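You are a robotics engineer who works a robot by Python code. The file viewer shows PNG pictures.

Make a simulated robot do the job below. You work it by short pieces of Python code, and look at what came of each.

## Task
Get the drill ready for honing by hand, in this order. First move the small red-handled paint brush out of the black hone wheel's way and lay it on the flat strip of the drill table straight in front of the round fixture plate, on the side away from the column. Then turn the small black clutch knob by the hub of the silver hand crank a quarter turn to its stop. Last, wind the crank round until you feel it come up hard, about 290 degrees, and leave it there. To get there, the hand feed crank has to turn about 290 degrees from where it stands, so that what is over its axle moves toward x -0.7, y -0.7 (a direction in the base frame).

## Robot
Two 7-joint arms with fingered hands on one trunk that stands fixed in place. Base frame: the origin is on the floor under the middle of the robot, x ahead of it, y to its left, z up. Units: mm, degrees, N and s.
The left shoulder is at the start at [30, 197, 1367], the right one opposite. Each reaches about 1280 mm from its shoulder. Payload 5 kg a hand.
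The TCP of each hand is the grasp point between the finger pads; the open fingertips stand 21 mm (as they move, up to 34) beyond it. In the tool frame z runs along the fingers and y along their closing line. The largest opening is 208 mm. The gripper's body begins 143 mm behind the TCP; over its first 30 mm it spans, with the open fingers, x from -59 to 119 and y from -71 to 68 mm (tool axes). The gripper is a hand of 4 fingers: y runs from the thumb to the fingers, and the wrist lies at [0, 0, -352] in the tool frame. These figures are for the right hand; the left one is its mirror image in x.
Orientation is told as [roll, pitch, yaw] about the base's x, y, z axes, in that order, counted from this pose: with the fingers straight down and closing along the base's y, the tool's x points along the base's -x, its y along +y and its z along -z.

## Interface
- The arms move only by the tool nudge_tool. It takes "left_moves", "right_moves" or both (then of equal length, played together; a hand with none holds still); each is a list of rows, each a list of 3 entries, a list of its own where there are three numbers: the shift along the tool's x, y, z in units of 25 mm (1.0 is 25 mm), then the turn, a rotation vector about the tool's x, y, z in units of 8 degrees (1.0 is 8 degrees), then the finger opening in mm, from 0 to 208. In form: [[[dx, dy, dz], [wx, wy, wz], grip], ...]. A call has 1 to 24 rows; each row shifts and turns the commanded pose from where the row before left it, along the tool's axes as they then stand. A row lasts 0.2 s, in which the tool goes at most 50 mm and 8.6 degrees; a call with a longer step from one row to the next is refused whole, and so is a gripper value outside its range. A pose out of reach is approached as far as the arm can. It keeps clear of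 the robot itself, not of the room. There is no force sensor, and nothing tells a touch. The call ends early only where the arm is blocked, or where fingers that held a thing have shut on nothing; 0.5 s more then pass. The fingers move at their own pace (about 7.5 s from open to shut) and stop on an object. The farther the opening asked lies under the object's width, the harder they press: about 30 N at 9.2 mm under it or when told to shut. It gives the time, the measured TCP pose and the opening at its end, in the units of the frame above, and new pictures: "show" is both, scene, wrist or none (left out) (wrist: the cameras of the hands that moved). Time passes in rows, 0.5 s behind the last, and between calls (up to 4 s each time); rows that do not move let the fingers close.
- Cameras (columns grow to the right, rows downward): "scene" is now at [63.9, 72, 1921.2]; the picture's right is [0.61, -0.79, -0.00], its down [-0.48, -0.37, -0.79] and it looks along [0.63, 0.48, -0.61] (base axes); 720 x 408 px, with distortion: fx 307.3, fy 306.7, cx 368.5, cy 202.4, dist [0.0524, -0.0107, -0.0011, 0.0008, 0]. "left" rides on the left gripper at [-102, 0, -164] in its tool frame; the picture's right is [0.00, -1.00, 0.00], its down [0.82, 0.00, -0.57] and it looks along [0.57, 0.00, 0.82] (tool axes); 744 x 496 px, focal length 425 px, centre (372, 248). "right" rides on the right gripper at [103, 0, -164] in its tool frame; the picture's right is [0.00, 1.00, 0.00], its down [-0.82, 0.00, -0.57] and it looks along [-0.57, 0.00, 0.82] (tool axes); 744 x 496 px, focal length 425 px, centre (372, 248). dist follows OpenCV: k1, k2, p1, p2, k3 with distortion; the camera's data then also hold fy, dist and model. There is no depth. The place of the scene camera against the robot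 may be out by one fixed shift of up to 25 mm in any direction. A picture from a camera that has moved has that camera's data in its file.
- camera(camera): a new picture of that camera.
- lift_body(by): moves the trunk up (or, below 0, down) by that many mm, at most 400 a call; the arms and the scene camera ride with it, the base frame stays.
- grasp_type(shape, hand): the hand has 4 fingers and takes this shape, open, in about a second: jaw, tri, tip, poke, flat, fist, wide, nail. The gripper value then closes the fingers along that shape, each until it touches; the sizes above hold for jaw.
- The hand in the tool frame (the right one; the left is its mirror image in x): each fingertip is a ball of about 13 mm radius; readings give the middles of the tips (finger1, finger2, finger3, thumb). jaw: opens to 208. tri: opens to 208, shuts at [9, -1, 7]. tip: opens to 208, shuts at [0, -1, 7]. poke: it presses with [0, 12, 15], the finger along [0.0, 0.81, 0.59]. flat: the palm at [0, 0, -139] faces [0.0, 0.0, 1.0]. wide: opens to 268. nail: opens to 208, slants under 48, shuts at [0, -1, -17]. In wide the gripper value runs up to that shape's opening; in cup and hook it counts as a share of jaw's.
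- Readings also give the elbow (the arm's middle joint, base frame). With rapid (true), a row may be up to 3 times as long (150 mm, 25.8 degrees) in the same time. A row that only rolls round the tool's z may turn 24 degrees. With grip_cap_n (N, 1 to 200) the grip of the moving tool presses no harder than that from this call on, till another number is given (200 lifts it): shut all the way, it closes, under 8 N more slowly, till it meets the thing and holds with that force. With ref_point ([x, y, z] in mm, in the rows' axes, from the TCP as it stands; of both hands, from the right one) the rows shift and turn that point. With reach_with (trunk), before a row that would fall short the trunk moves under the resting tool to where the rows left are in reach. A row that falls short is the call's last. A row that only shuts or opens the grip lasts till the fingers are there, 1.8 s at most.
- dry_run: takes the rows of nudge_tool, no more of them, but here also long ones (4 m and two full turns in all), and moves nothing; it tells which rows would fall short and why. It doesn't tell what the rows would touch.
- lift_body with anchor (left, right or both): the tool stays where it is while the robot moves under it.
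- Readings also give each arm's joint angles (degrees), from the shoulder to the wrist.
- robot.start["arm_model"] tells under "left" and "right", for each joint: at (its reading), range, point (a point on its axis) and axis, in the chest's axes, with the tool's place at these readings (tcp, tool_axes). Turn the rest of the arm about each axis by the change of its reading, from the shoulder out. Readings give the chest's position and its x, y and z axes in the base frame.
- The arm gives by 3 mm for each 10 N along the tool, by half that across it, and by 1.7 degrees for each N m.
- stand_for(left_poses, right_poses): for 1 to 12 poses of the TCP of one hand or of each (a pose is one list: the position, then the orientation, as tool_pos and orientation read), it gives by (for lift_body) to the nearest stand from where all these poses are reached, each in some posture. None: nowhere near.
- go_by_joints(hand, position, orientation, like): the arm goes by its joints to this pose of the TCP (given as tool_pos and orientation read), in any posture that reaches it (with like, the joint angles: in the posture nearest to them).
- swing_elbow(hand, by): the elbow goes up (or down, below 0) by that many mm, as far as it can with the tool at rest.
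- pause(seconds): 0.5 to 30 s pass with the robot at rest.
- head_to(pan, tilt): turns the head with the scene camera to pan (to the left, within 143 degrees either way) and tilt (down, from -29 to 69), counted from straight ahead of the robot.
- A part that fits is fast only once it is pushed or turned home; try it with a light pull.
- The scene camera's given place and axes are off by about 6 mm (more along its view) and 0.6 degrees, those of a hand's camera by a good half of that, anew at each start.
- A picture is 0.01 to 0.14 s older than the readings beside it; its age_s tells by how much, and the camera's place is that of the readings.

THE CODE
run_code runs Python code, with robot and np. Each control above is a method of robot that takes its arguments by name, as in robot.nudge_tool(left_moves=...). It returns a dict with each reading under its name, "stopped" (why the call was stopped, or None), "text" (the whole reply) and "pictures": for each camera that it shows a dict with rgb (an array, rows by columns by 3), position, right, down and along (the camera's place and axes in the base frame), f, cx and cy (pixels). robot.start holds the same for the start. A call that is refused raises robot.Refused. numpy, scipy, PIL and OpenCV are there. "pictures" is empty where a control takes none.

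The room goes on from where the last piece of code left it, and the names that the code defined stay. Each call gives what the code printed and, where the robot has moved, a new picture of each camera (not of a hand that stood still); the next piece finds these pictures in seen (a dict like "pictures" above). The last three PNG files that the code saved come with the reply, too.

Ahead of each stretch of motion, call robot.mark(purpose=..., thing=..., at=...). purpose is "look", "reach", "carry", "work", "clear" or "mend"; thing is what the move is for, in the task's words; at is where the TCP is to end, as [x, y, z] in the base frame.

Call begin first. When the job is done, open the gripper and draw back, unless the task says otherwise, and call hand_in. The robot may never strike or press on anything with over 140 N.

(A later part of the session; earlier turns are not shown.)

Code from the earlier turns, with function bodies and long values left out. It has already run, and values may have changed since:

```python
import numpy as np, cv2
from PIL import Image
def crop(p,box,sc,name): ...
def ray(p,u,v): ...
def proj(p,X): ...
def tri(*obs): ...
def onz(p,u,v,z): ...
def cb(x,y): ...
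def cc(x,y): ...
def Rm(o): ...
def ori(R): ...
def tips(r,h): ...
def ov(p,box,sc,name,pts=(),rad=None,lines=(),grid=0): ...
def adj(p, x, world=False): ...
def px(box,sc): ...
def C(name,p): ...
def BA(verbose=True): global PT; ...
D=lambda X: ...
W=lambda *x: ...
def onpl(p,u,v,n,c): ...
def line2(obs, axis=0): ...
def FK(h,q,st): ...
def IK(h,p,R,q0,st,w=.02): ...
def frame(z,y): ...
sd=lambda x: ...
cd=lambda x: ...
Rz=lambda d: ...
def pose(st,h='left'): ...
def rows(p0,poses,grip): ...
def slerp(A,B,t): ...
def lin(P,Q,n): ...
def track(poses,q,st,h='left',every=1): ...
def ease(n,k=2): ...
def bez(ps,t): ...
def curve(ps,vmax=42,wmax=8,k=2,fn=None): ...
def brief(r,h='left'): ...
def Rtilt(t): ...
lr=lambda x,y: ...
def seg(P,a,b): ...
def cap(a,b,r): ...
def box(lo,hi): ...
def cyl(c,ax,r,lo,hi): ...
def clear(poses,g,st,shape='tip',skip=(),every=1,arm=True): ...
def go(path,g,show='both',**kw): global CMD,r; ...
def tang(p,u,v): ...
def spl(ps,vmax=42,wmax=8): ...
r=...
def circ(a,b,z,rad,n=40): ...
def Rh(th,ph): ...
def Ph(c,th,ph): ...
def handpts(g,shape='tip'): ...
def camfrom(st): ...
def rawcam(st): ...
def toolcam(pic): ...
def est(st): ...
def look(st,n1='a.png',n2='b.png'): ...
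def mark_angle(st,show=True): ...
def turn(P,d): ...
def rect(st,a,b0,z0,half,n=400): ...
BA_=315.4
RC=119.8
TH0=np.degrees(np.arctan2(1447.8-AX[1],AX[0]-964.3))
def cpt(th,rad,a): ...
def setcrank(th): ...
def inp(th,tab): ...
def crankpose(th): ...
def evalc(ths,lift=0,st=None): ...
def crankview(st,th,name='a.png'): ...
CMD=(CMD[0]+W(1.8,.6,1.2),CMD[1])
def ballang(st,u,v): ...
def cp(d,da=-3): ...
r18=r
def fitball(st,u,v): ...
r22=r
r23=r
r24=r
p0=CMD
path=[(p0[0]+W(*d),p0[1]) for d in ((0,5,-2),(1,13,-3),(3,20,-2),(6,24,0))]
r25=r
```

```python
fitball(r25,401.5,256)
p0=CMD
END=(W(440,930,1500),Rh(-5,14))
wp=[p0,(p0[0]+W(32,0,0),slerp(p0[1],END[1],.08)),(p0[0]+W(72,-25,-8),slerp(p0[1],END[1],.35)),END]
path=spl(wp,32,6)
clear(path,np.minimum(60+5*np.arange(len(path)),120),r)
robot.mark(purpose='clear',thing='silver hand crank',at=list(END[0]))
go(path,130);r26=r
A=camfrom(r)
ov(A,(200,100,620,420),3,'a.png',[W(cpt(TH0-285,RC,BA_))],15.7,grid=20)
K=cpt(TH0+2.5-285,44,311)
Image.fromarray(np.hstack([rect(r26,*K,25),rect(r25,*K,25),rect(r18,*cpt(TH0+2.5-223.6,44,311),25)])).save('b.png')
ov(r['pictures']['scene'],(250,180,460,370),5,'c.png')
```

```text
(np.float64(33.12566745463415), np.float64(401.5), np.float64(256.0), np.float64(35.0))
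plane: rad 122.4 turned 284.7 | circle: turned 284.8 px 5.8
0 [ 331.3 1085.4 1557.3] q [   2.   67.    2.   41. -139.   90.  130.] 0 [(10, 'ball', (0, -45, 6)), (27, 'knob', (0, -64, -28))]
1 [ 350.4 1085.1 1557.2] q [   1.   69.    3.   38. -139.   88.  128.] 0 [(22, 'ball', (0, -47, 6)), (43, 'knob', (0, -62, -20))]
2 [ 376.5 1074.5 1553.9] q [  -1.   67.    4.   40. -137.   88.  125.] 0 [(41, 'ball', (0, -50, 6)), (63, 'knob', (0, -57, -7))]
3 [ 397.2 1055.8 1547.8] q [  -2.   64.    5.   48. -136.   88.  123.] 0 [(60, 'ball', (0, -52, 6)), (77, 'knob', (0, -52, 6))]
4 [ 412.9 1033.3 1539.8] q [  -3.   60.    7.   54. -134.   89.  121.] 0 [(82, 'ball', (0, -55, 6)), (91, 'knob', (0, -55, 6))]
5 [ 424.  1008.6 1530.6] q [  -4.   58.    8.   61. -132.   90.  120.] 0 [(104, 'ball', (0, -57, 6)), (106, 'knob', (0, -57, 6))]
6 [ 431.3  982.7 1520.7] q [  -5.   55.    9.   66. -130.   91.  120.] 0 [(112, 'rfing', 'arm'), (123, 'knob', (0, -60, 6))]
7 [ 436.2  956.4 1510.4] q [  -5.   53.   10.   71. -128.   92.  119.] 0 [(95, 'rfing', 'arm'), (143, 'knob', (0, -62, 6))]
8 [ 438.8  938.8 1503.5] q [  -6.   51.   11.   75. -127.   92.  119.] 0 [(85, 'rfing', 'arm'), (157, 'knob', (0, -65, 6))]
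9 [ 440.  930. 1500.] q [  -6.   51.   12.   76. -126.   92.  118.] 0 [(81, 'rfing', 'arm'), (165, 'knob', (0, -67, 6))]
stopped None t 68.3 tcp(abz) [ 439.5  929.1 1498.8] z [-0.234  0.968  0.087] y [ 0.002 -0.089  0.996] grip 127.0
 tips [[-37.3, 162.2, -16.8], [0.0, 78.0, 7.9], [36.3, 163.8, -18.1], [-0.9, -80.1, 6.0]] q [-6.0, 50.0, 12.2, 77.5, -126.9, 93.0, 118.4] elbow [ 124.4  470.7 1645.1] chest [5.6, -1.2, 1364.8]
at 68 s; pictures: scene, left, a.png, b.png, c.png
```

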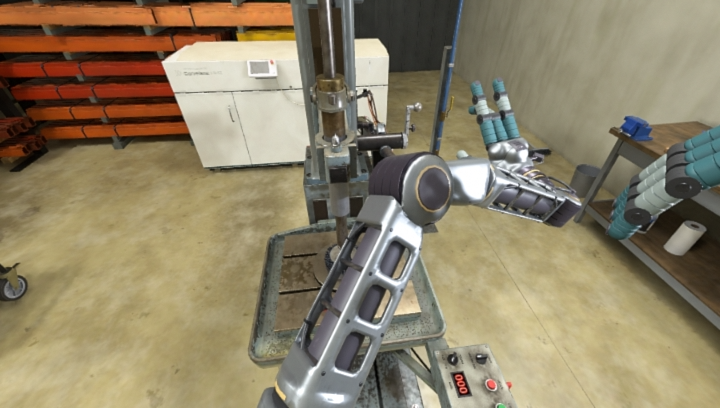

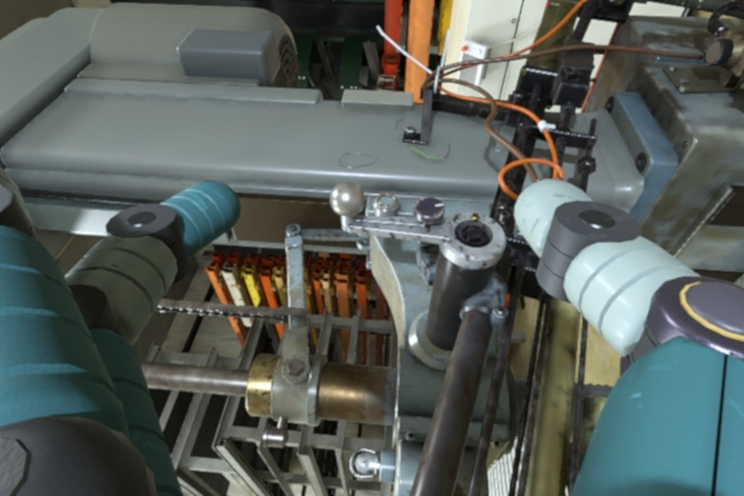

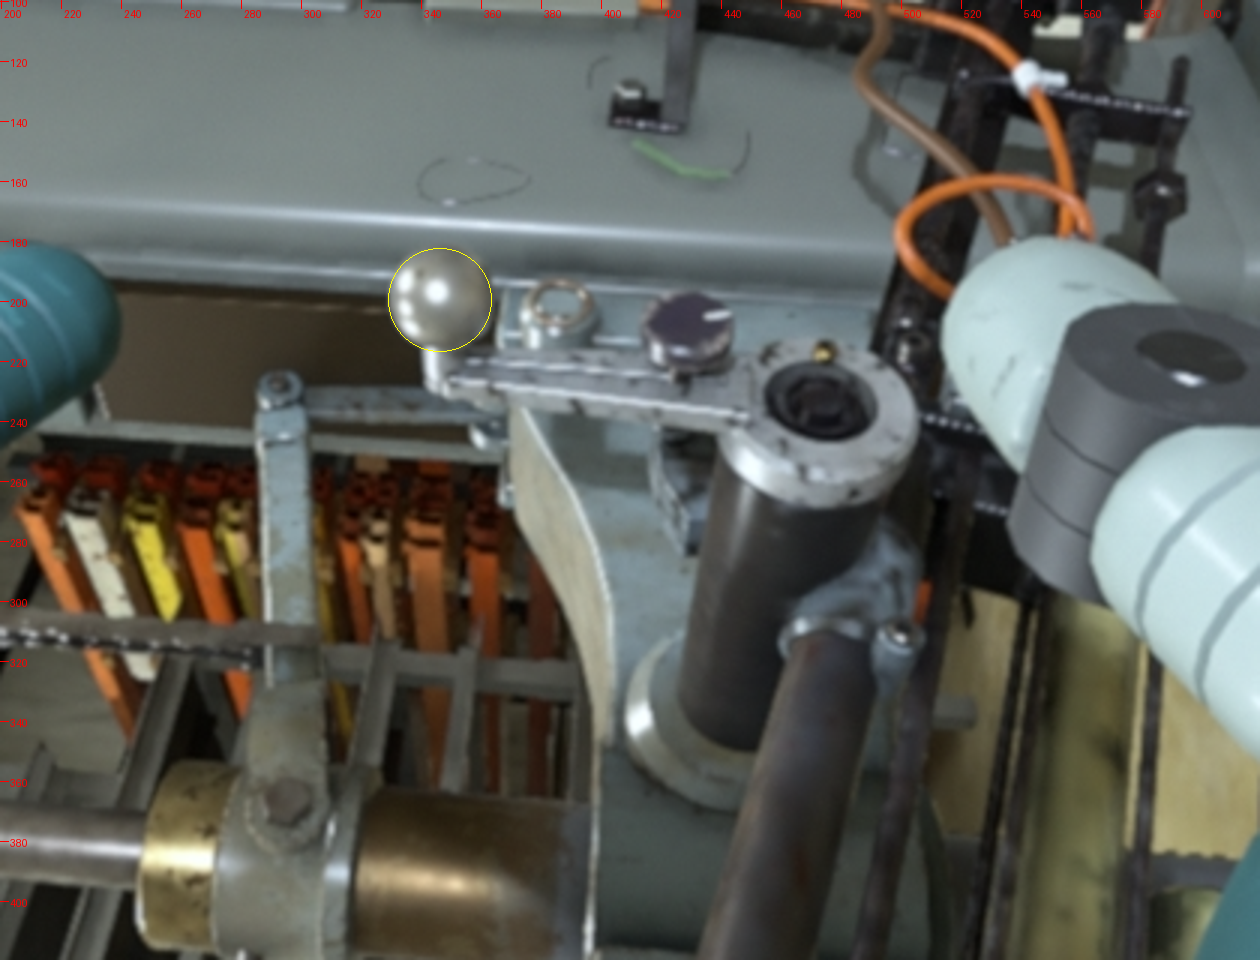

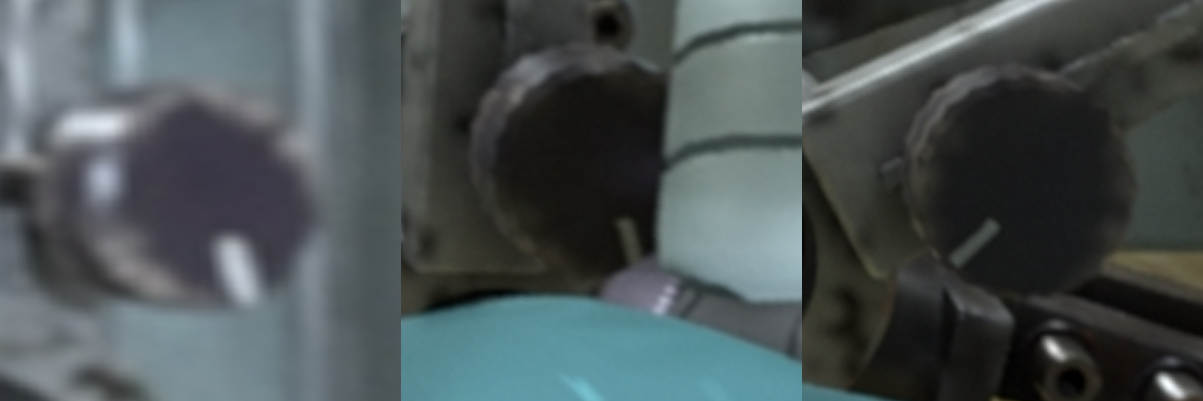

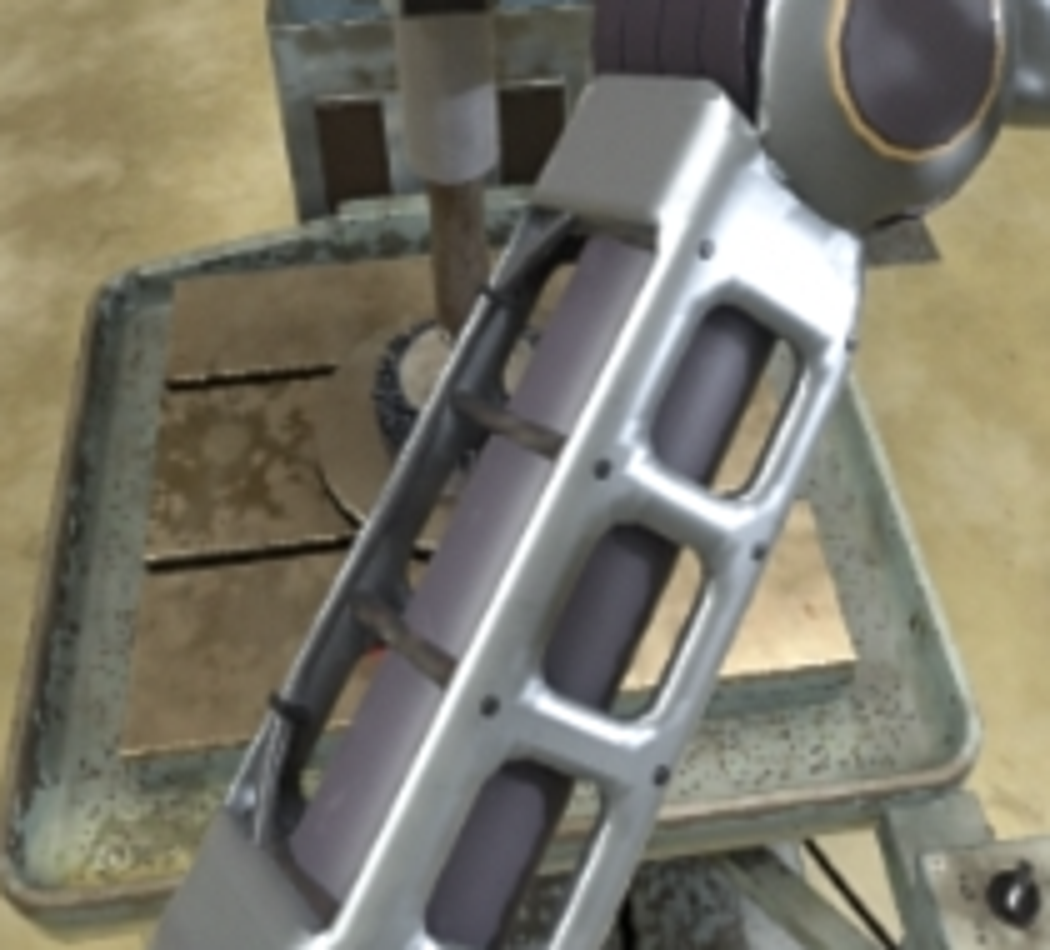

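```python
c=robot.camera(camera='right')['pictures']['right']
ov(c,(360,0,744,220),3,'a.png')
```

```text
at 68 s; pictures: a.png
```

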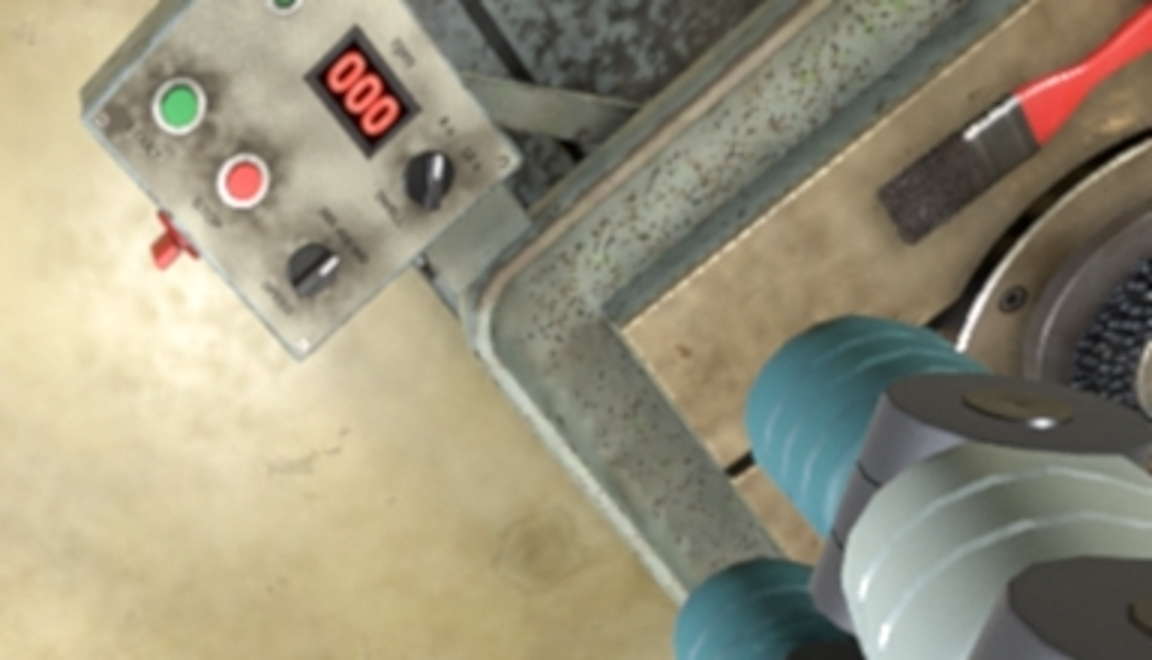

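Request:
hand_in()

```text
Handed in.
```

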